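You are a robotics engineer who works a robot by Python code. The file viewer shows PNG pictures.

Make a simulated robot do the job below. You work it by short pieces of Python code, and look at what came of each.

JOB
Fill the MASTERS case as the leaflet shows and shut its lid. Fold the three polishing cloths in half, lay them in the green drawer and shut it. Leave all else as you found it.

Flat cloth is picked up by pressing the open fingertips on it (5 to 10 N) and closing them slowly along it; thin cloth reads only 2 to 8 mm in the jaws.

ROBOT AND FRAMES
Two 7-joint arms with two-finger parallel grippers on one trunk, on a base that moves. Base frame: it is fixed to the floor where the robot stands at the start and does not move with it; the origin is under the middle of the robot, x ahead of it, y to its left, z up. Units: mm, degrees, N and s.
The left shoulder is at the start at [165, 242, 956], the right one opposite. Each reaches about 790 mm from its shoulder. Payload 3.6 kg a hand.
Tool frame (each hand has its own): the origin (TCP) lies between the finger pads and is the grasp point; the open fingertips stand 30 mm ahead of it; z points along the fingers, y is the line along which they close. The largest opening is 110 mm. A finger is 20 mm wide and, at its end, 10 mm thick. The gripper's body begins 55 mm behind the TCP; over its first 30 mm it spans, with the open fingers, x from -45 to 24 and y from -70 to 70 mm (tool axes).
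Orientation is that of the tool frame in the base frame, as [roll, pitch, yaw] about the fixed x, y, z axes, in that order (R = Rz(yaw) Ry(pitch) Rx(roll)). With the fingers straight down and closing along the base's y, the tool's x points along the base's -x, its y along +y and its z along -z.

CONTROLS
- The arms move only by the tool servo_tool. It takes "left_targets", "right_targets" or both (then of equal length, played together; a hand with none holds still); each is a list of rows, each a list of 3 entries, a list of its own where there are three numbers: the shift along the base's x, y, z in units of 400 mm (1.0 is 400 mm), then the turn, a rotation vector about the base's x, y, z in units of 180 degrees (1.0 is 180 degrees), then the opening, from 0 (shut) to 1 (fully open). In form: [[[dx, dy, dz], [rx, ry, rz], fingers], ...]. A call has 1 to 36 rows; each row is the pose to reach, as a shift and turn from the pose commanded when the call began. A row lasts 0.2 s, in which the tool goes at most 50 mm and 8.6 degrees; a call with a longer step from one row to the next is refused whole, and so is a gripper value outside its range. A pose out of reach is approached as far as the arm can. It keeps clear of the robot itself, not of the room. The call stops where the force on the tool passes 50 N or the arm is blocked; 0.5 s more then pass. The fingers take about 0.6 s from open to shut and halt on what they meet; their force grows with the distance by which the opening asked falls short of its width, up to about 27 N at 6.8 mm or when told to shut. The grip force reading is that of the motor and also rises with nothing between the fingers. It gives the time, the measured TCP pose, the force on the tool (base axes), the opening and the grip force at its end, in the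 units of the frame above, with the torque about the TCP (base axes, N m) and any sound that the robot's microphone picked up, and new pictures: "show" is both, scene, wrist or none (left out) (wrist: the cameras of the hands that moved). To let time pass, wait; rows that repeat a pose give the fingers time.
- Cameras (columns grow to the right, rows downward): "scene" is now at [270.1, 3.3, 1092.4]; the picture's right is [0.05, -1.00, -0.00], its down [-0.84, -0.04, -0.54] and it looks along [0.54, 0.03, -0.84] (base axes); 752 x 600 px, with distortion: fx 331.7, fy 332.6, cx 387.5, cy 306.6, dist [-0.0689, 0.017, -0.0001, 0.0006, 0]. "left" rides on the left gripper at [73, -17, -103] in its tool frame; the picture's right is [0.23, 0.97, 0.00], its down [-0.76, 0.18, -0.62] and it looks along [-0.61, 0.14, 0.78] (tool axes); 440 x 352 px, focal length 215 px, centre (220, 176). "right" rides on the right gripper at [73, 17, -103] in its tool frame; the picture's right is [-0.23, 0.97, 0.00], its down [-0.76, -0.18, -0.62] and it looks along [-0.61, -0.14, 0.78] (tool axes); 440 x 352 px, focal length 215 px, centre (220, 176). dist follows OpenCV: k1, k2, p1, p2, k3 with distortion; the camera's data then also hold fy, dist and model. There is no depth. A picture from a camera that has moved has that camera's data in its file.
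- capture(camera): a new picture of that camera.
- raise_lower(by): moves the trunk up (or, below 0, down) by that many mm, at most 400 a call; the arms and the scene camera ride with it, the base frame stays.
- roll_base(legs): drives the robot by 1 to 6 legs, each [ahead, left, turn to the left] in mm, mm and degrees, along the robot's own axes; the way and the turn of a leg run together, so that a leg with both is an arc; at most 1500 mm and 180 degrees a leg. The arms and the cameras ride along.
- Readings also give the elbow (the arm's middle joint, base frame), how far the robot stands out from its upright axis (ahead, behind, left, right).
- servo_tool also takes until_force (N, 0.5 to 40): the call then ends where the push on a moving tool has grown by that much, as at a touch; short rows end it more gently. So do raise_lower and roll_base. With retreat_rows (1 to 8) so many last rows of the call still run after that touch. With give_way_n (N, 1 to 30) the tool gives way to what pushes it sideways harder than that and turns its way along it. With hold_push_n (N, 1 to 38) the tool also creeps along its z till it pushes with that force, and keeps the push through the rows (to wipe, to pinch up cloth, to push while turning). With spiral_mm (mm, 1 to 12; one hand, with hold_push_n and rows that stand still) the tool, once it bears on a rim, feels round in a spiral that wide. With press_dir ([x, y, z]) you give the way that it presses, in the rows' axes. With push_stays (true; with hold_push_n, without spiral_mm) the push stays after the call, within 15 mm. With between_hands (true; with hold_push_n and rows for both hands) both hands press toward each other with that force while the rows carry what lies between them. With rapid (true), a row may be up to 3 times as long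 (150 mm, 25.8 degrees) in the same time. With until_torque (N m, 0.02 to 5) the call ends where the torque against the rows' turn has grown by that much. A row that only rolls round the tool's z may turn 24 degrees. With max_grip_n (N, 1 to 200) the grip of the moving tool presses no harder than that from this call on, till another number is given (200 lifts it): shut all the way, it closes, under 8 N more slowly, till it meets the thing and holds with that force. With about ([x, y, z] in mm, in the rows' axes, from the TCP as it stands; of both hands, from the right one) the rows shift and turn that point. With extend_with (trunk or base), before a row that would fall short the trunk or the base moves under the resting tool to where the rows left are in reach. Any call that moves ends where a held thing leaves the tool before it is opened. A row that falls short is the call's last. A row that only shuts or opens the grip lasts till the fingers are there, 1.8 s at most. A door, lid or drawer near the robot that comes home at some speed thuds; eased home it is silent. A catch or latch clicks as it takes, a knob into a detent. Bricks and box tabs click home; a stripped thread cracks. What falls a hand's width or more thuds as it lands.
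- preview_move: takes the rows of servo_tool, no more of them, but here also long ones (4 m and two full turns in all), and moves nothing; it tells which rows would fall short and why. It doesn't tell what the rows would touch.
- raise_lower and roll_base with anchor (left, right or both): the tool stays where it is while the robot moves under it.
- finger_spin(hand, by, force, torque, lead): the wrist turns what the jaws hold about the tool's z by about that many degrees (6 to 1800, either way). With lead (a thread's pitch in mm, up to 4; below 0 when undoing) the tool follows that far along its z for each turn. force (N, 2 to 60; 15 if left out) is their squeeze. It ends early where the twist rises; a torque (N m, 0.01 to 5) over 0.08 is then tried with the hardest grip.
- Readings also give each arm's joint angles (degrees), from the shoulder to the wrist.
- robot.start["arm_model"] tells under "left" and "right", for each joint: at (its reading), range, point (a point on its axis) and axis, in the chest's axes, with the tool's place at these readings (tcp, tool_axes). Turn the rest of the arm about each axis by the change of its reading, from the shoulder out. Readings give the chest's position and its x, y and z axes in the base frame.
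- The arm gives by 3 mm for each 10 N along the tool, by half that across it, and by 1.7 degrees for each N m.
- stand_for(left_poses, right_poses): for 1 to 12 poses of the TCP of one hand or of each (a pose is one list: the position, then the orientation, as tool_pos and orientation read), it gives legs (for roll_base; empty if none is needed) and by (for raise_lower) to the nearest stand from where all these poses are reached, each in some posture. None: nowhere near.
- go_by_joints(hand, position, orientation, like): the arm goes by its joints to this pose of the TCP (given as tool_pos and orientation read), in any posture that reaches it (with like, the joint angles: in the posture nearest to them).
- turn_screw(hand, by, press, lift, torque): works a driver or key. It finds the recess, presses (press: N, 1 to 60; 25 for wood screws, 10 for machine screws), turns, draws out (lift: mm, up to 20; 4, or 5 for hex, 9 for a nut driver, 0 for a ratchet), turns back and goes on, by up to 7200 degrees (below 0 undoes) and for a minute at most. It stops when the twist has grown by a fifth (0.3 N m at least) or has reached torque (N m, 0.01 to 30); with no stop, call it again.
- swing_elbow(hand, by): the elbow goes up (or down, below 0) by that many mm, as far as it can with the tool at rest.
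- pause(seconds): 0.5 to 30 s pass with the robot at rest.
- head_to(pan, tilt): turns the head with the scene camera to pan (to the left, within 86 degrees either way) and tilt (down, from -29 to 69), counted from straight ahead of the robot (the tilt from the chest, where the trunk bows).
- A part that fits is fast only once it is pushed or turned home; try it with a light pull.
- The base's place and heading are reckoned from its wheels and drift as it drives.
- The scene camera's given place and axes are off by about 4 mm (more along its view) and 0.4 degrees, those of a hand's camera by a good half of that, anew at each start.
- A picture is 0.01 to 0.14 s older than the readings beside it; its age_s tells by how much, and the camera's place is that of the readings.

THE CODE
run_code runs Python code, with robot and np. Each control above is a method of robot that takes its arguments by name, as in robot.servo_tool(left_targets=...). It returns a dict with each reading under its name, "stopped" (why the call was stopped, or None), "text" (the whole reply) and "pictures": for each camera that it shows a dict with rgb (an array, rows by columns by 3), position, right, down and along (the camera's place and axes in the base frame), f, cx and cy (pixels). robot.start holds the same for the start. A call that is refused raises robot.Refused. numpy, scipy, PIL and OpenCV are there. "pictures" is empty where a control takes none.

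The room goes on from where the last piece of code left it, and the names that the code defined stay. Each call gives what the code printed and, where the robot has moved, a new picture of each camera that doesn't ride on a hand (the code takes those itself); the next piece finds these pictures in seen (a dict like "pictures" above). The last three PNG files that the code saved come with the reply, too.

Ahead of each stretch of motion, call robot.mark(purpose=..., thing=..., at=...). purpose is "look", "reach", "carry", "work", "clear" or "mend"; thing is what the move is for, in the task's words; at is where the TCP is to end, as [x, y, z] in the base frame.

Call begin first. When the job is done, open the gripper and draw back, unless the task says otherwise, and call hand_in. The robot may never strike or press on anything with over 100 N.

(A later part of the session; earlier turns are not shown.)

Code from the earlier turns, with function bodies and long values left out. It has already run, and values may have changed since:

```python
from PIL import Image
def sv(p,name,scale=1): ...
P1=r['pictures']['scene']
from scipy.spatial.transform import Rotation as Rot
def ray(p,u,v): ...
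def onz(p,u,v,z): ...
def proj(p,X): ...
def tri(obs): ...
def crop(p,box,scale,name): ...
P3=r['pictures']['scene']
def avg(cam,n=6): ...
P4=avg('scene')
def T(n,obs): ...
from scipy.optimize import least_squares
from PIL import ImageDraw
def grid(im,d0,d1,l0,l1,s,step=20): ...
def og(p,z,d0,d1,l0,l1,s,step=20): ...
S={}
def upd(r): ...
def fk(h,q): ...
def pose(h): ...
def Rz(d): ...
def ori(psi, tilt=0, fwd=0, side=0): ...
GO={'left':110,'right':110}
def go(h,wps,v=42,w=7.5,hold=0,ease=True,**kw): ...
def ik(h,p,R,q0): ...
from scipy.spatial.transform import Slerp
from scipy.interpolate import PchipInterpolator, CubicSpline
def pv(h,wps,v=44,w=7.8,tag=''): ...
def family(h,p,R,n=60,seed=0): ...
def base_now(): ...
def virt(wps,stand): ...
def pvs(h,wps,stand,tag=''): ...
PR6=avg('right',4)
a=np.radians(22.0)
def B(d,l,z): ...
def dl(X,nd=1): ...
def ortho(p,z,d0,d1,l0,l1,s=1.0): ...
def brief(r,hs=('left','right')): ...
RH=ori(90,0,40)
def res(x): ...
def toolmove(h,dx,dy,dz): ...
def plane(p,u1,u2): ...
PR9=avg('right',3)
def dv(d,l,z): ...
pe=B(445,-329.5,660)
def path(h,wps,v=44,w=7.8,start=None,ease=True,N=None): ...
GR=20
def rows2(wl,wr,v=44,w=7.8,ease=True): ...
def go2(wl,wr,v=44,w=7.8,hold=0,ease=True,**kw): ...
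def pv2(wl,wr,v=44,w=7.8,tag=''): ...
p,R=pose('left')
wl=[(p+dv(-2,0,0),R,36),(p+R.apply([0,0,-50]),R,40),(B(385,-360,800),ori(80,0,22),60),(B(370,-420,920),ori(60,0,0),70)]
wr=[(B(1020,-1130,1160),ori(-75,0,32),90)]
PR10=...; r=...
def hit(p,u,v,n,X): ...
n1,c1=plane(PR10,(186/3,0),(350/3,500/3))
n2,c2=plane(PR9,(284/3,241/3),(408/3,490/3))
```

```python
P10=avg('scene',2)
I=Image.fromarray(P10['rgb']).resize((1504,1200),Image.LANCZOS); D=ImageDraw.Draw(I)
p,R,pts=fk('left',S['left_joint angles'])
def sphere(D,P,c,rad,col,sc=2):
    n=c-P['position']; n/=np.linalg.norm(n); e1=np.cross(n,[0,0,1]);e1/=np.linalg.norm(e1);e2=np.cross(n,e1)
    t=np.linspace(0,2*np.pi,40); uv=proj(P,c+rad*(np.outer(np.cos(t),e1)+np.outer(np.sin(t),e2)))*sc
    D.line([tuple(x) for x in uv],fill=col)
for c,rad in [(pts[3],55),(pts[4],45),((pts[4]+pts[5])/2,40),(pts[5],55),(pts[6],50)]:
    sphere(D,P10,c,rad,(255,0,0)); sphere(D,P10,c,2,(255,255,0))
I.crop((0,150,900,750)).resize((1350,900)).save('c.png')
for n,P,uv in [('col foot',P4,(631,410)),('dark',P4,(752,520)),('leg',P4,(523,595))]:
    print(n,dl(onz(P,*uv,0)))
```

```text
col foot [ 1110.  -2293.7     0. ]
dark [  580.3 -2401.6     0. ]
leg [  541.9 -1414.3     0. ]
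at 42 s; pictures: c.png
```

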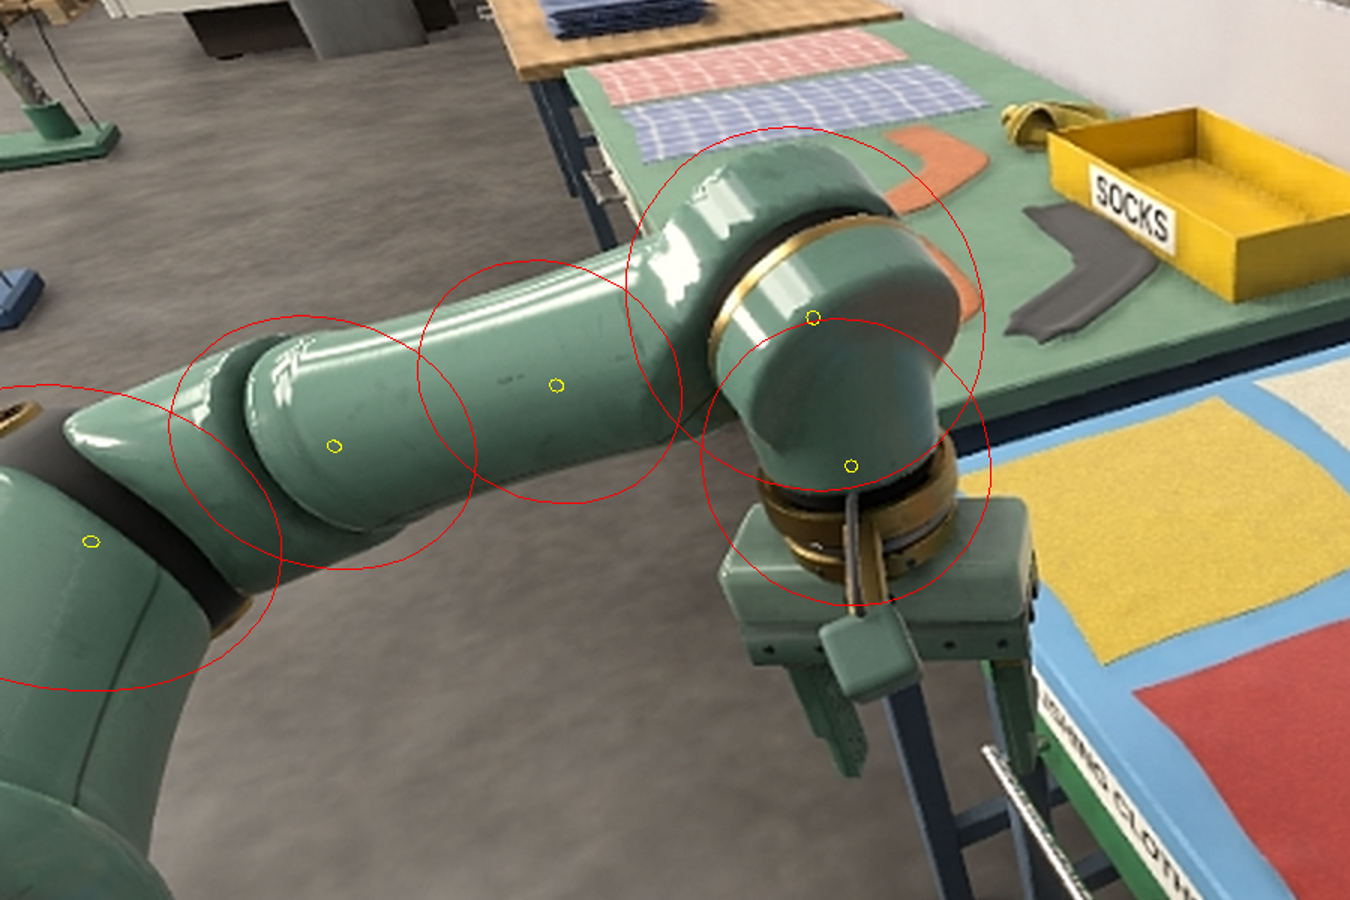

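```python
print('ring L now',dl(onz(PR6,44/2,(888-704)/2,834)))
print('V A in PR10',[dl(onz(PR10,u/3,v/3,838)) for u,v in [(40,578),(0,560)]])
VA=np.array([795,-1300])
for mid,ps in [((830,-1290,1130),-80),((800,-1260,1130),-85),((850,-1330,1120),-90)]:
    wp=[(B(*mid),ori(ps,0,10),80),(B(*VA,930),ori(-70),70)]
    pv('right',wp+[(B(*VA,850),ori(-70),70),(B(770,-1290,920),ori(-70),42),(B(680,-1000,930),ori(-35),42),(B(700,-690,900),ori(0),42),(B(700,-690,864),ori(0),42)],tag=mid)
```

```text
ring L now [  734.7 -1153.7   834. ]
V A in PR10 [array([  818.3, -1315.7,   838. ]), array([  809. , -1298.2,   838. ])]
(830, -1290, 1130) 31 rows (every 1): right hand would fall short: row 6, 7, 8, 9, 10, 11 (row 6: joint 1, 5 at its end (1 is at the shoulder); short by 9.0 mm and 1.0 degrees; another posture of the arm reaches the last pose; with extend_with the robot looks for a place from which the rows are in
(800, -1260, 1130) 31 rows (every 1): right hand would fall short: row 6, 7, 8, 9, 10, 11 (row 6: joint 1, 5 at its end (1 is at the shoulder); short by 30.0 mm and 4.0 degrees; another posture of the arm reaches the last pose; with extend_with the robot looks for a place from which the rows are i
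(850, -1330, 1120) 32 rows (every 1): right hand would fall short: row 8, 9, 10, 11, 12 (row 8: joint 1, 5 at its end (1 is at the shoulder); short by 21.0 mm and 3.0 degrees; another posture of the arm reaches the last pose; with extend_with the robot looks for a place from which the rows are in
at 42 s; pictures: scene
```

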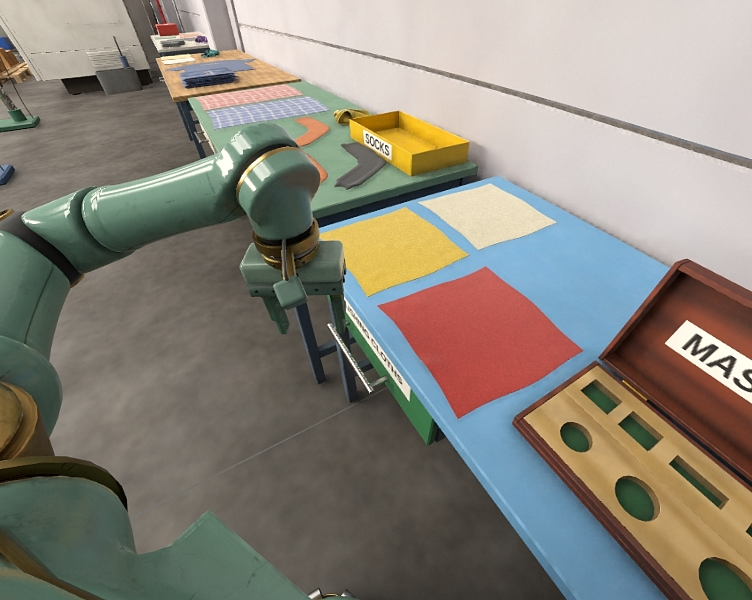

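```python
for mids in [[((830,-1130,1140),-70,12),((760,-1200,1000),-70,0)],[((850,-1150,1140),-75,20),((770,-1220,1000),-70,8)],[((850,-1200,1140),-75,30),((790,-1280,1000),-70,15)]]:
    wp=[(B(*m),ori(ps,0,f),80) for m,ps,f in mids]+[(B(*VA,925),ori(-70),70)]
    pv('right',wp+[(B(*VA,850),ori(-70),70),(B(770,-1290,920),ori(-70),42),(B(680,-1000,930),ori(-35),42),(B(700,-690,900),ori(0),42),(B(700,-690,864),ori(0),42)],tag=mids)
```

```text
[((830, -1130, 1140), -70, 12), ((760, -1200, 1000), -70, 0)] 32 rows (every 1): every row is in reach
[((850, -1150, 1140), -75, 20), ((770, -1220, 1000), -70, 8)] 31 rows (every 1): every row is in reach
[((850, -1200, 1140), -75, 30), ((790, -1280, 1000), -70, 15)] 31 rows (every 1): every row is in reach
at 42 s; pictures: scene
```

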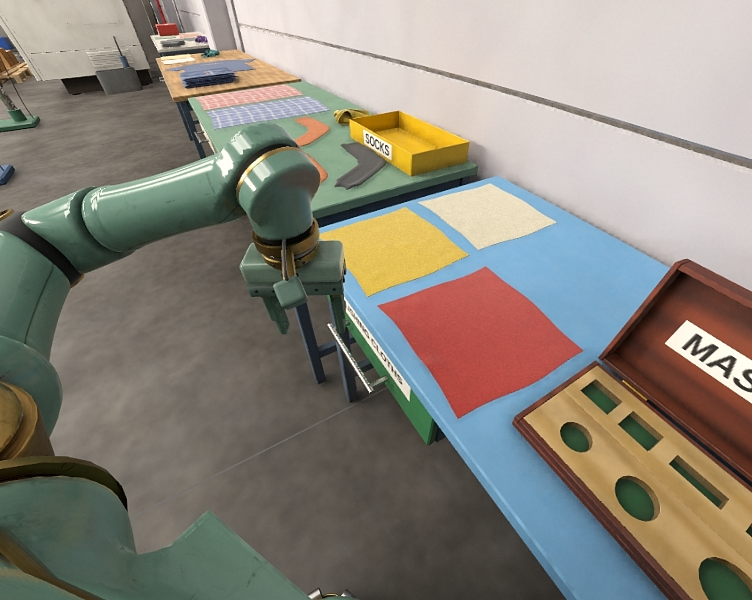

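```python
robot.mark(purpose='reach',thing='V-block',at=B(*VA,850).round().tolist())
r=go('right',[(B(850,-1200,1140),ori(-75,0,30),80),(B(790,-1280,1000),ori(-70,0,15),75),(B(*VA,915),ori(-70),70)])
PR11=avg('right',4); sv(PR11,'right.png',3)
r=upd(robot.head_to(pan=-38,tilt=38))
Image.fromarray(og(PR11,838,740,940,-1380,-1240,6,10)).save('o.png')
```

```text
t 45.0 stopped: None
right dl [  794.7 -1300.6   914.8] ori [-179.9, 0.1, 131.9] F [-0.1, -0.1, 0.4] Tq [0.02, 0.0, 0.01] open 69.9 gf 0.1 q [117.3, 100.9, -97.1, 80.1, -133.0, 117.4, -140.6] elb [  507. -1316.  1080.]
  | right joints allow a turn about the tool's z of: [330.0, -30.0]
at 47 s; pictures: scene, right.png, o.png
```

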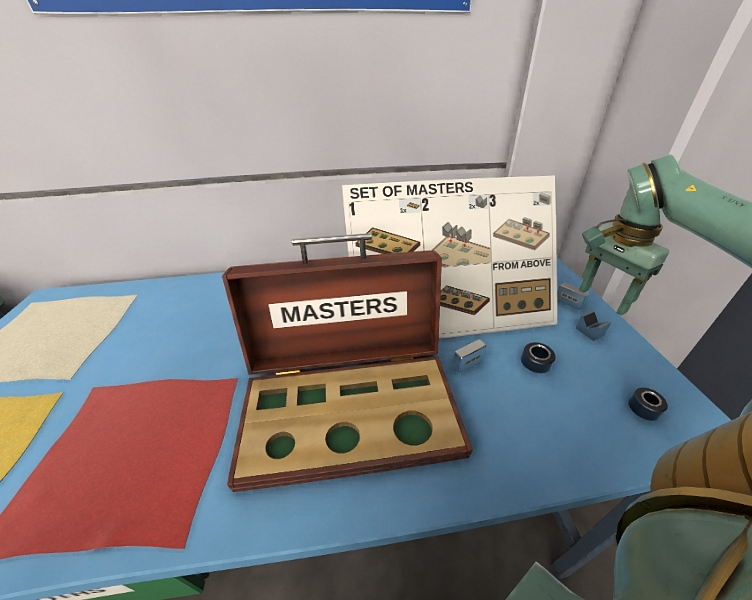

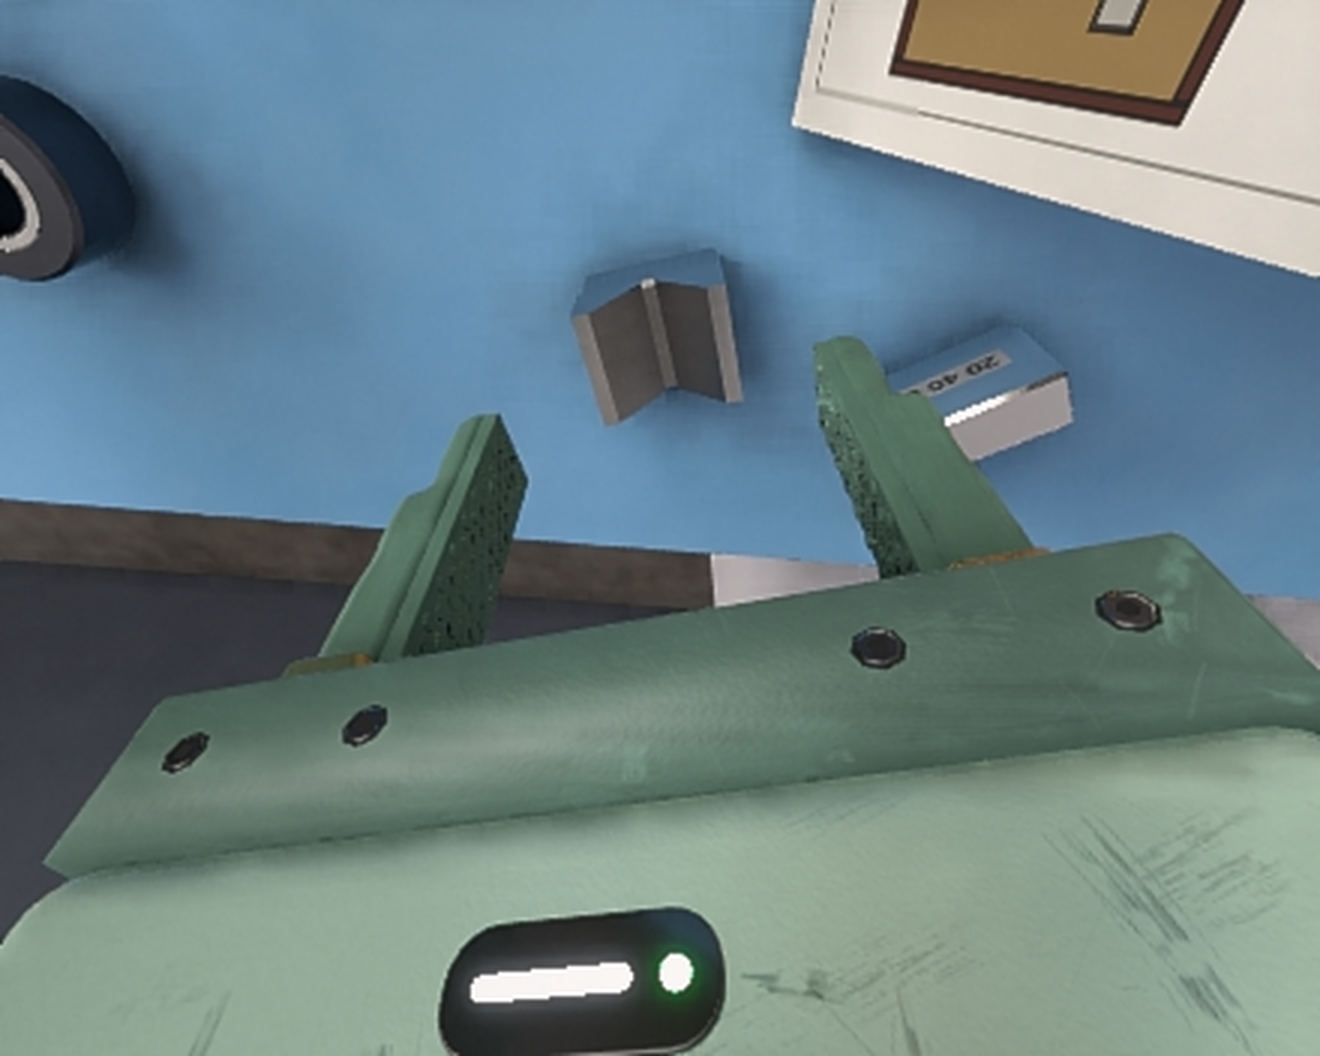

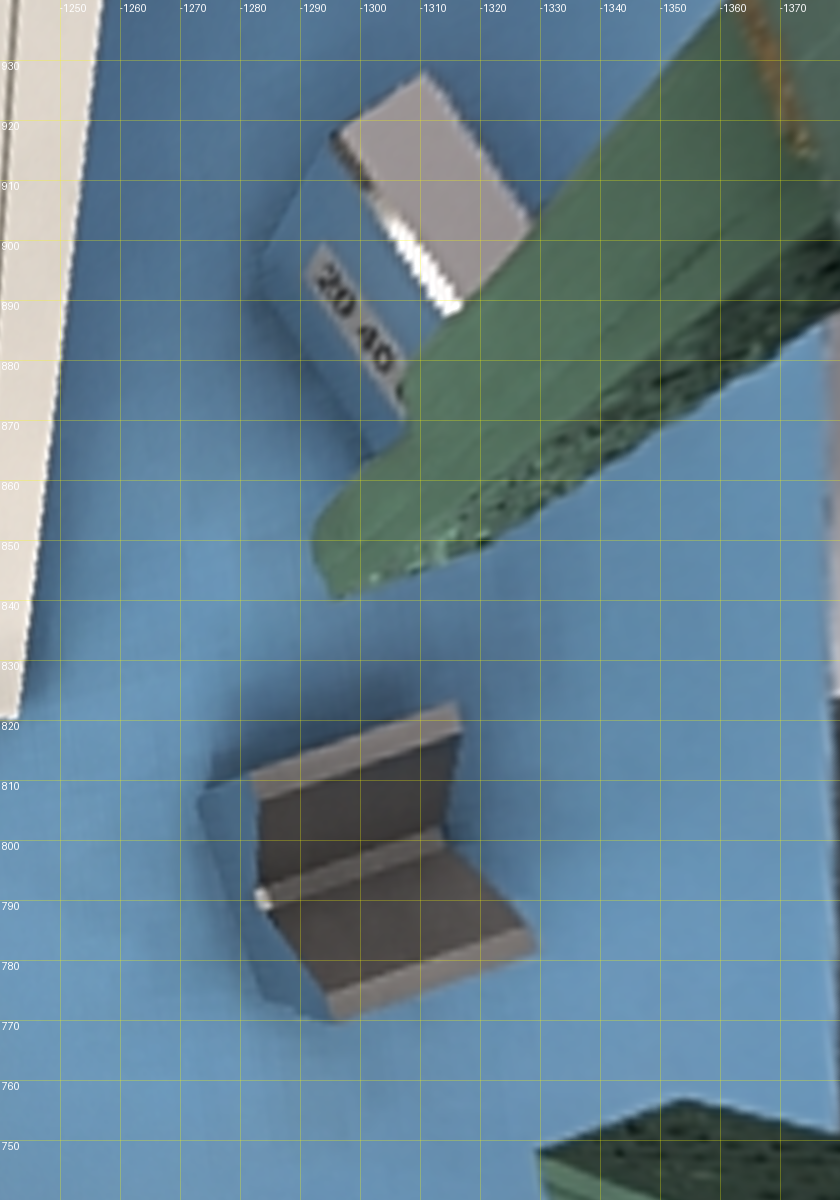

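```python
def overlay(P,lines,box,sc,name=None,col=(255,0,0)):
    I=Image.fromarray(P['rgb']).crop(box); I=I.resize((int(I.width*sc),int(I.height*sc)),Image.BICUBIC); D=ImageDraw.Draw(I)
    for L in lines:
        L=np.array(L); LL=np.vstack([np.linspace(L[i],L[i+1],8) for i in range(len(L)-1)])
        uv=(proj(P,LL)-box[:2])*sc; D.line([tuple(x) for x in uv],fill=col)
    if name: I.save(name)
    return I
def finger_lines(h):
    p,R=pose(h); o=S[h+'_opening']/2; out=[]
    for s in(-1,1):
        out.append([p+R.apply(x) for x in [(10,s*o,-20),(10,s*o,30),(-10,s*o,30),(-10,s*o,-20)]])
        out.append([p+R.apply(x) for x in [(10,s*o,30),(10,s*(o+10),30),(10,s*(o+10),15)]])
    return out
def vblock(d,l,yaw,z0,W=43,L=36,H=39):
    Q=Rz(np.degrees(a)+yaw); c=B(d,l,z0)
    f=lambda x,y,z:c+Q.apply([x,y,z])   # x along groove, y across
    top=[f(L/2,W/2,H),f(-L/2,W/2,H),f(-L/2,-W/2,H),f(L/2,-W/2,H)]
    bot=[f(L/2,W/2,0),f(-L/2,W/2,0),f(-L/2,-W/2,0),f(L/2,-W/2,0)]
    return top,bot
def boxlines(top,bot): return [top+top[:1],bot+bot[:1]]+[[t,b] for t,b in zip(top,bot)]
P11=avg('scene',4)
obs_top=[B(823,-1316,838),B(811.3,-1281.5,838),B(770,-1295.3,838),B(781.3,-1329.5,838)]
obs_bot=[B(807.5,-1273,838),B(773.5,-1284.3,838)]
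for z0 in(798,802,806):
    def res(x):
        t,b=vblock(x[0],x[1],x[2],z0,*x[3:]); return np.r_[(proj(PR11,t)-proj(PR11,obs_top)).ravel(),(proj(PR11,b[1:3])-proj(PR11,obs_bot)).ravel()]
    s=least_squares(res,[796,-1305,-71,43,36,39]); print(z0,s.x.round(1),np.abs(s.fun).max().round(2))
overlay(PR11,finger_lines('right')+boxlines(*vblock(*s.x[:3],806,*s.x[3:])),(130,70,330,220),7,'c.png')
Image.fromarray(np.vstack([og(P11,826,550,790,-1010,-630,3),og(PR6,826,550,790,-1010,-630,3)])).save('o.png')
```

```text
798 [  796.8 -1308.1   -71.7    44.7    37.2    34.5] 0.76
802 [  796.6 -1306.6   -71.7    43.8    36.5    33.8] 0.76
806 [  796.5 -1305.1   -71.7    43.     35.8    33.2] 0.76
at 47 s; pictures: c.png, o.png
```

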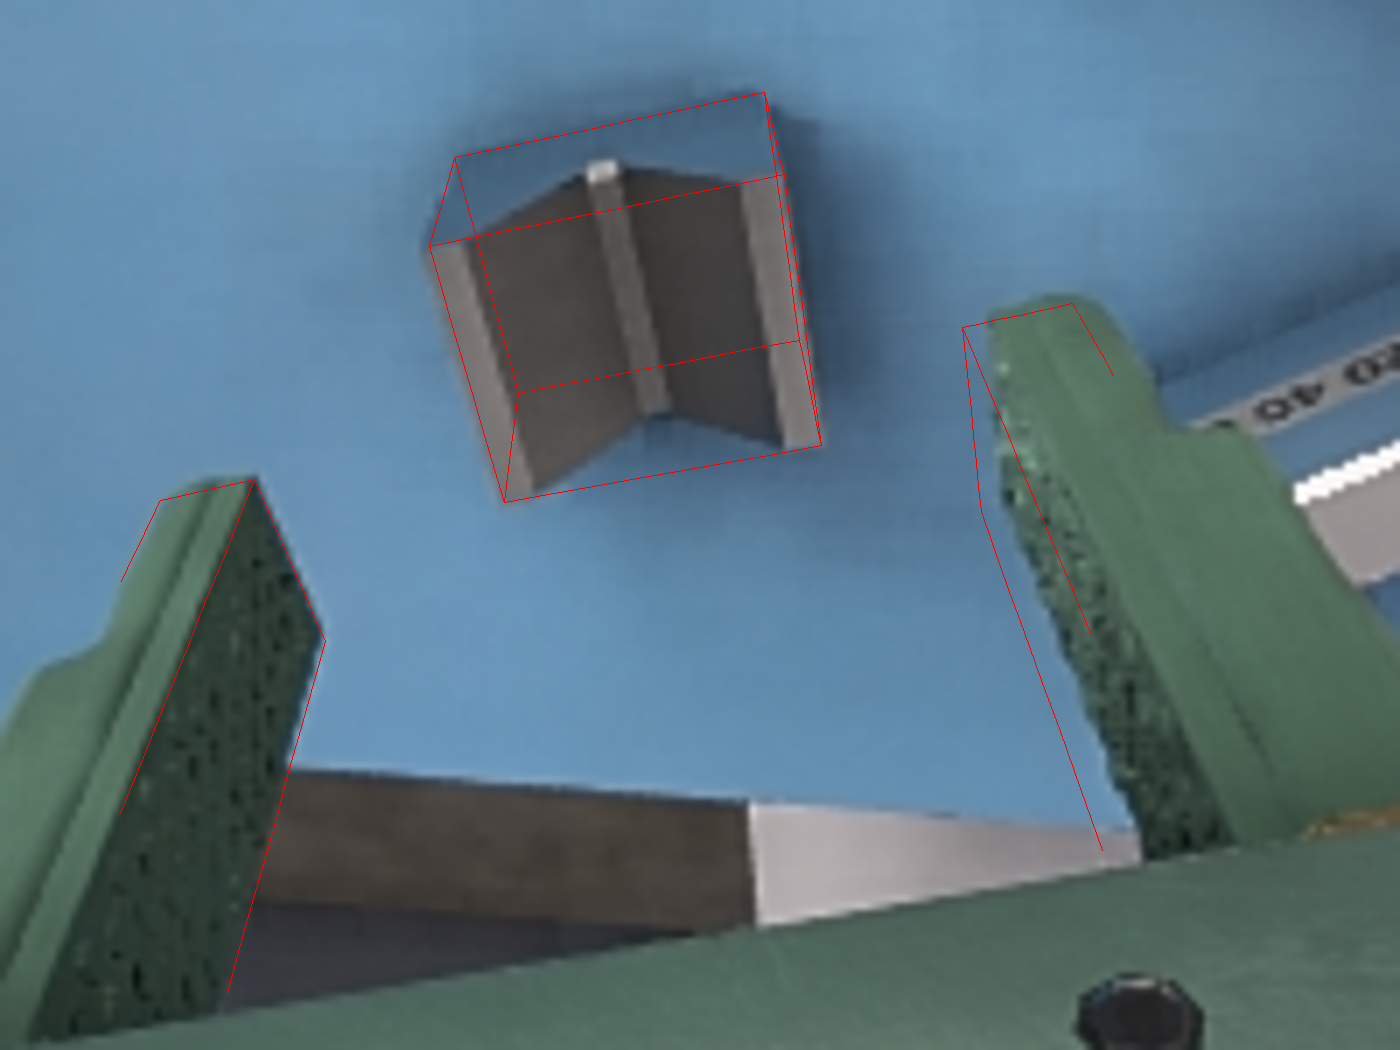

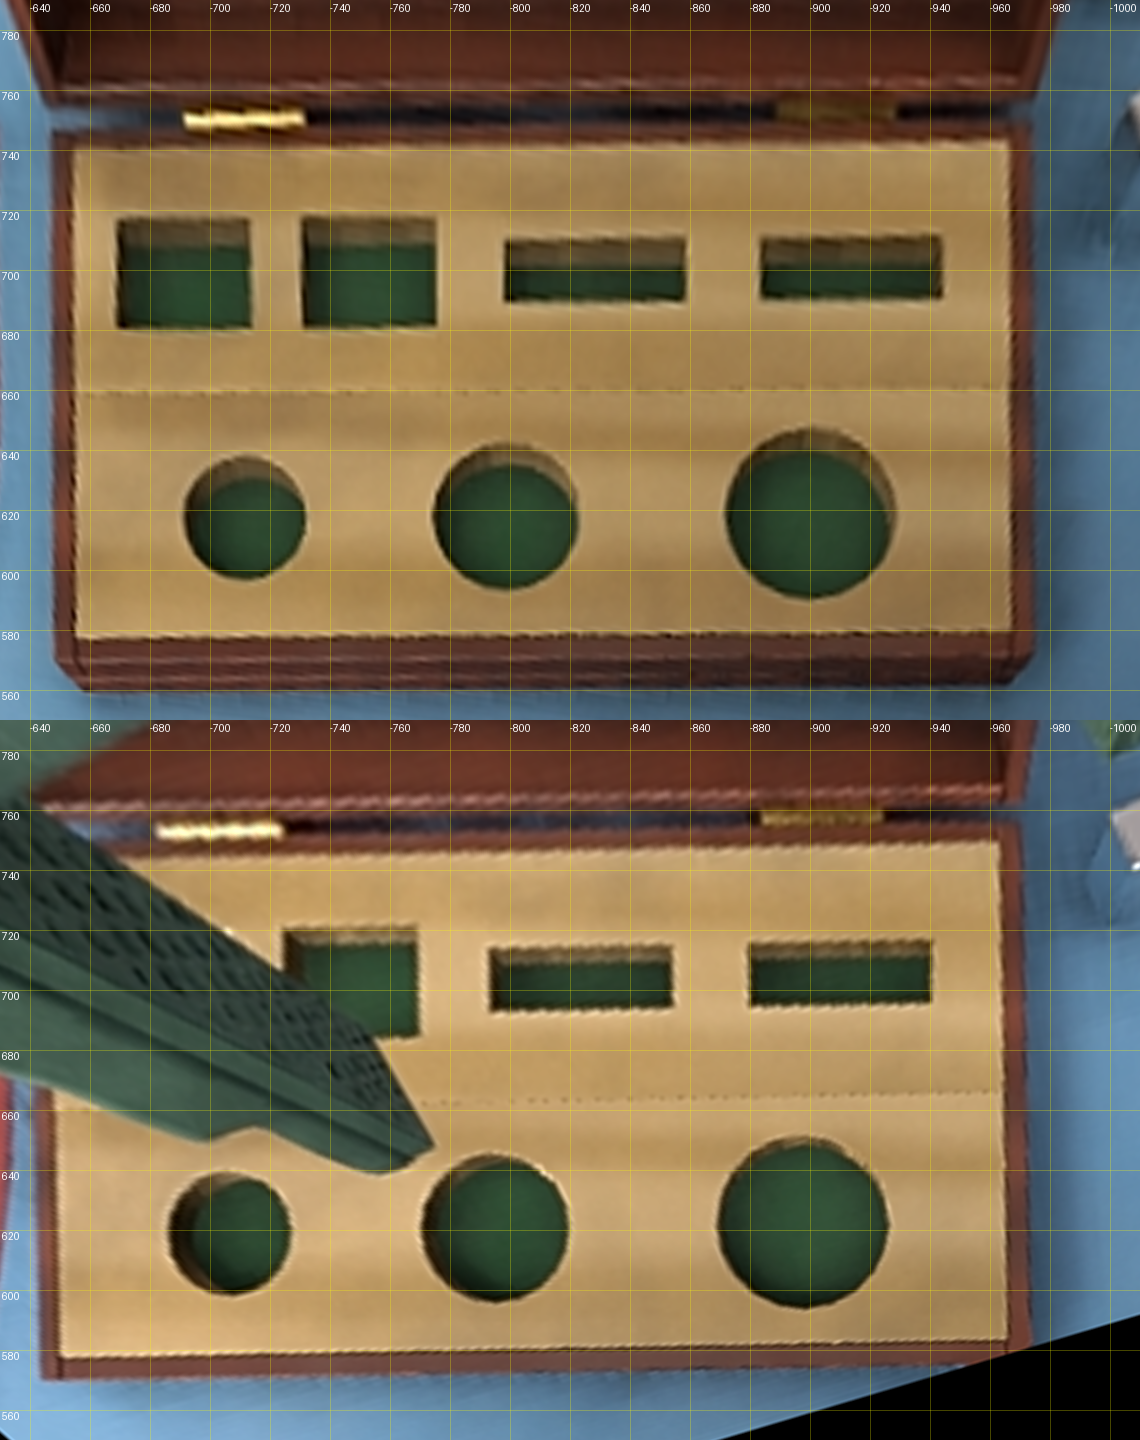

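```python
def toolcam(P,h):
    # camera data in the tool frame
    p,R=pose(h); Q=dict(P); Ri=R.inv()
    Q['position']=Ri.apply(P['position']-p)
    for k in('right','down','along'): Q[k]=Ri.apply(P[k])
    return Q
TC=toolcam(PR11,'right'); print({k:np.round(TC[k],4) for k in('position','right','down','along')})
ims=[]
for P,o in((PR6,110),(PR10,88.9),(PR11,69.9)):
    Q=dict(TC); Q['rgb']=P['rgb']; row=[]
    for s in(-1,1):
        c=proj(Q,[(0,s*o/2,30)])[0].round().astype(int); box=(int(c[0]-30),int(c[1]-28),int(c[0]+30),int(c[1]+22))
        L=[[(10,s*o/2,0),(10,s*o/2,30),(-10,s*o/2,30),(-10,s*o/2,0)]]
        row.append(np.array(overlay(Q,L,box,10))); print(o,s,box,((proj(Q,L[0][1:3])-box[:2])*10).round())
    ims.append(np.hstack(row))
Image.fromarray(np.vstack(ims)).save('c.png')
```

```text
{'position': array([  72.5355,   18.0852, -102.5268]), 'right': array([-0.2275,  0.9738,  0.0012]), 'down': array([-0.7598, -0.1768, -0.6256]), 'along': array([-0.609 , -0.1433,  0.7802])}
110 -1 (116, 128, 176, 178) [[238. 163.]
 [357. 385.]]
110 1 (269, 96, 329, 146) [[303. 139.]
 [304. 414.]]
88.9 -1 (129, 125, 189, 175) [[247. 163.]
 [356. 389.]]
88.9 1 (253, 100, 313, 150) [[294. 136.]
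 [309. 404.]]
69.9 -1 (142, 123, 202, 173) [[244. 156.]
 [345. 386.]]
69.9 1 (239, 103, 299, 153) [[285. 138.]
 [312. 401.]]
at 47 s; pictures: c.png
```

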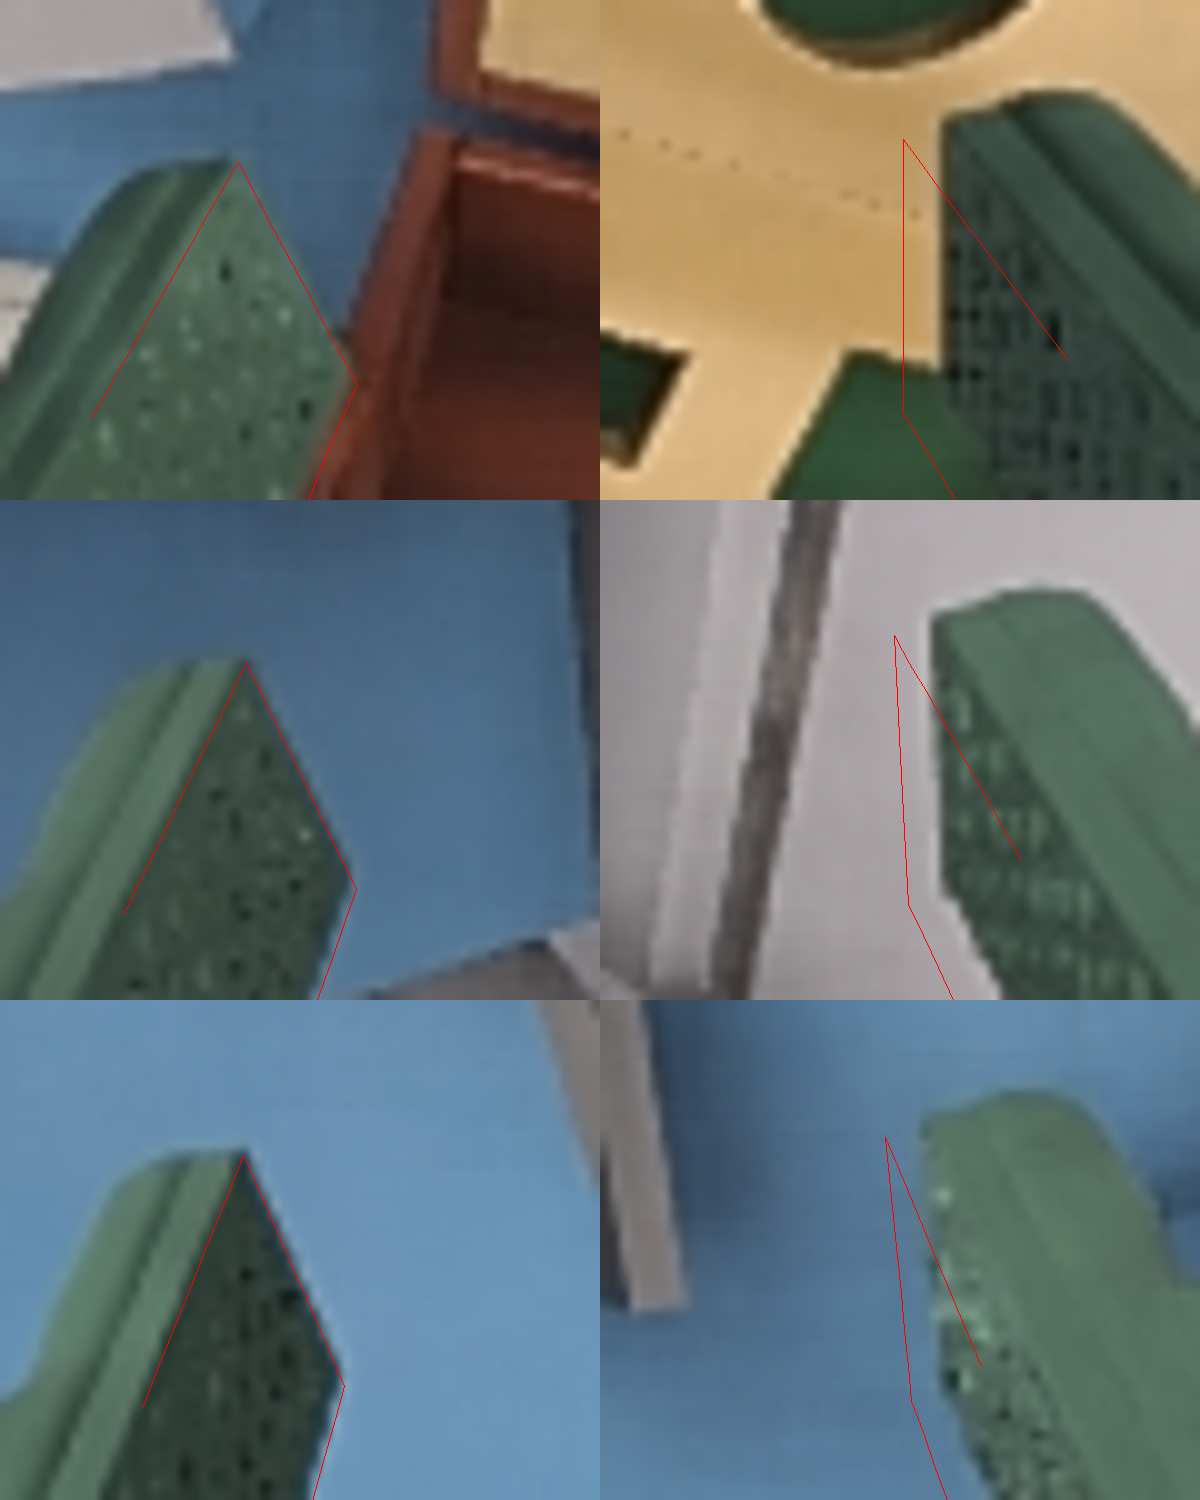

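```python
CC={'right':np.array([0.7,1.2,0]),'left':np.zeros(3)}
def hand(h,n=4):
    P=avg(h,n); p,R=pose(h); P['position']=P['position']-R.apply(CC[h]); P['tp']=p; P['tR']=R; return P
PR11['position']=PR11['position']-pose('right')[1].apply(CC['right'])
r=go('right',[(B(795.6,-1306,859),ori(-71.7),58)],v=30)
PR12=hand('right'); crop(PR12,(150,90,310,230),8,'c.png')
```

```text
t 47.8 stopped: None
right dl [  795.4 -1306.3   858.7] ori [-179.8, 0.2, 130.6] F [-0.1, 0.0, 0.3] Tq [0.0, -0.01, -0.01] open 58.0 gf 0.1 q [120.5, 101.1, -109.5, 78.5, -125.4, 104.2, -133.6] elb [  507. -1315.  1070.]
  | right joints allow a turn about the tool's z of: [320.0, -40.0]
at 48 s; pictures: scene, c.png
```

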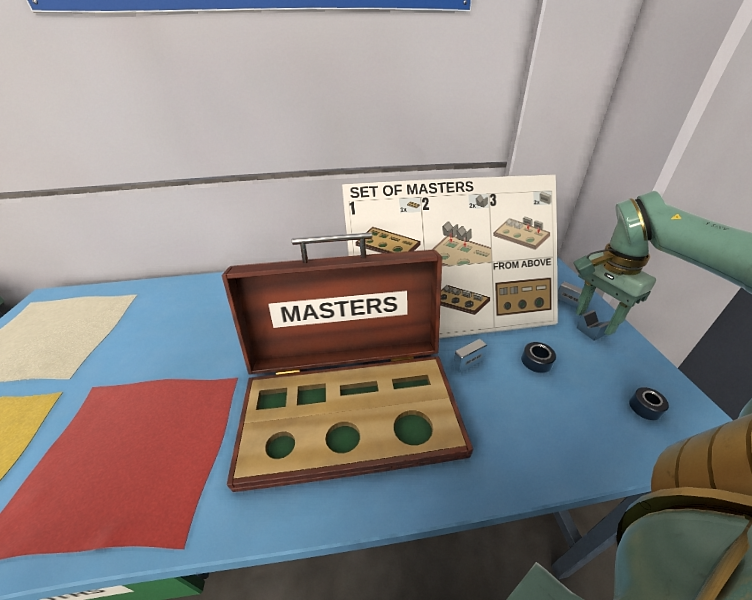

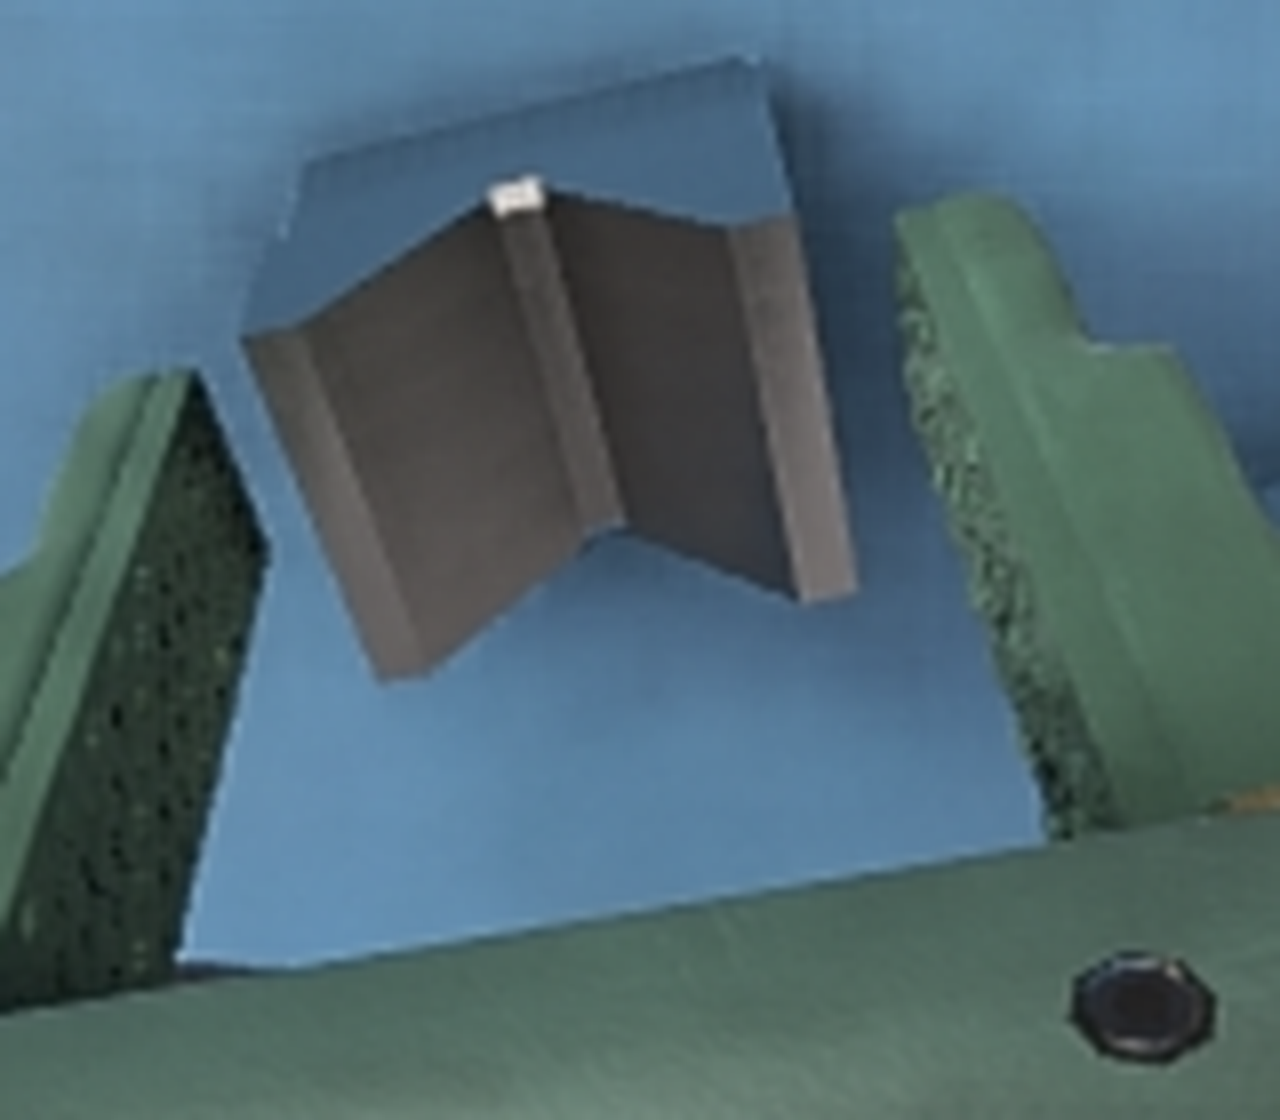

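```python
def px(pts,box,sc): return np.array(pts,float)/sc+box[:2]
o11t=px([(821,446),(783,175),(430,246),(505,502)],(130,70),7); o11b=px([(765,92),(455,157)],(130,70),7)
o12t=px([(859,591),(796,214),(241,341),(379,686)],(150,90),8); o12b=px([(758,56),(304,162)],(150,90),8)
def res(x):
    t,b=vblock(*x); return np.r_[(proj(PR11,t)-o11t).ravel(),(proj(PR11,b[1:3])-o11b).ravel(),(proj(PR12,t)-o12t).ravel(),(proj(PR12,b[1:3])-o12b).ravel()]
s=least_squares(res,[796,-1305,-71,804,43,36,34]); print(s.x.round(1),np.abs(s.fun).max().round(2))
p,R=pose('right'); print(R.inv().apply(B(s.x[0],s.x[1],s.x[3])-p))
```

```text
[  795.3 -1303.1   -71.3   812.8    41.4    34.     33.1] 0.77
[ 3.19170531  1.07884897 45.85002256]
at 48 s; pictures: none, as the robot has not moved
```

```python
pg=toolmove('right',2.6,1,-1); Rg=ori(-71.4)
r=go('right',[(pg,Rg,50),(pg,Rg,0)],hold=1)
print(S['right_opening'])
if 35<S['right_opening']<45:
    robot.mark(purpose='carry',thing='V-block',at=B(701,-690,868).round().tolist())
    GO['right']=0
    r=go('right',[(pg+dv(-8,3,50),Rg,0),(B(720,-1200,935),ori(-58),0),(B(670,-950,935),ori(-28),0),(B(699,-690,905),ori(0.3),0)])
    PR13=hand('right'); sv(PR13,'right.png',3)
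```

```text
t 49.2 stopped: None
right dl [  795.8 -1303.2   859.2] ori [179.8, -0.1, 130.5] F [-0.7, -0.7, 0.3] Tq [0.05, 0.07, 0.01] open 43.7 gf 26.7 q [120.5, 101.3, -109.3, 79.2, -125.0, 104.0, -133.1] elb [  506. -1315.  1070.]
  | right joints allow a turn about the tool's z of: [320.0, -40.0]
43.7
t 53.4 stopped: None
right dl [ 699.2 -689.8  905.8] ori [-179.8, -0.2, -157.7] F [0.1, -0.4, -2.8] Tq [0.06, 0.03, 0.0] open 43.7 gf 27.0 q [112.0, 24.8, -100.6, 89.1, -113.2, 100.1, -118.4] elb [ 684. -976. 1128.]
  | right joints allow a turn about the tool's z of: [310.0, -50.0]
at 53 s; pictures: scene, right.png
```

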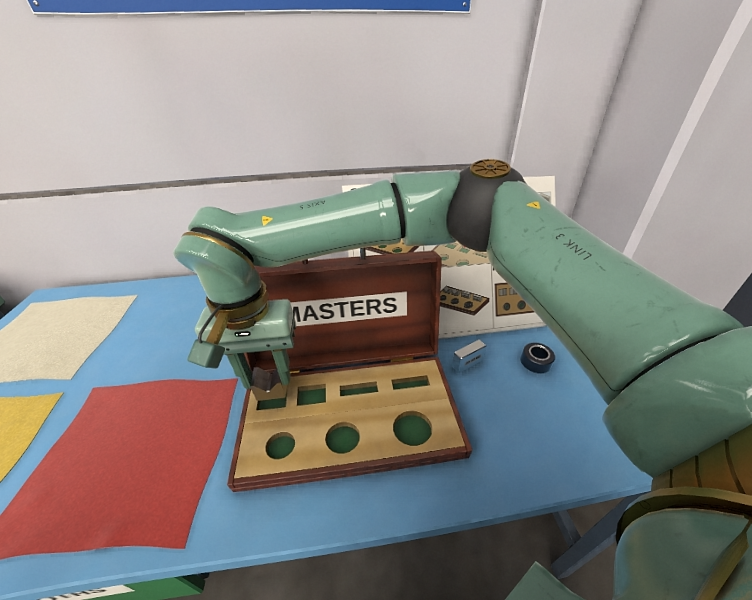

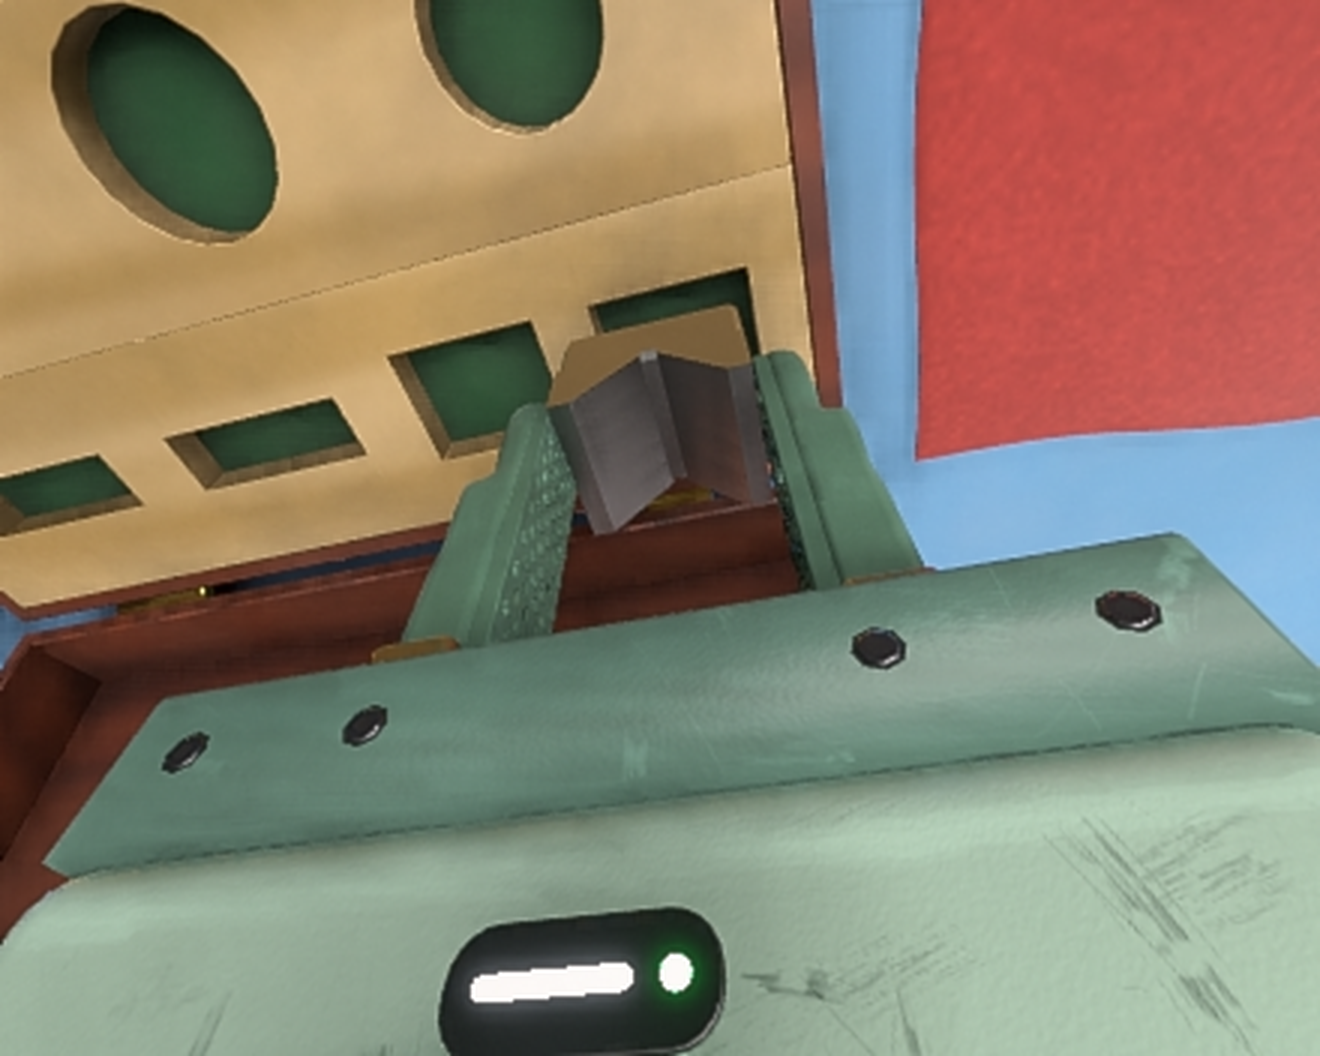

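```python
crop(PR13,(120,75,290,195),8,'c.png')
Image.fromarray(og(PR13,830,570,770,-960,-630,4,10)).save('o.png')
```

```text
at 53 s; pictures: c.png, o.png
```

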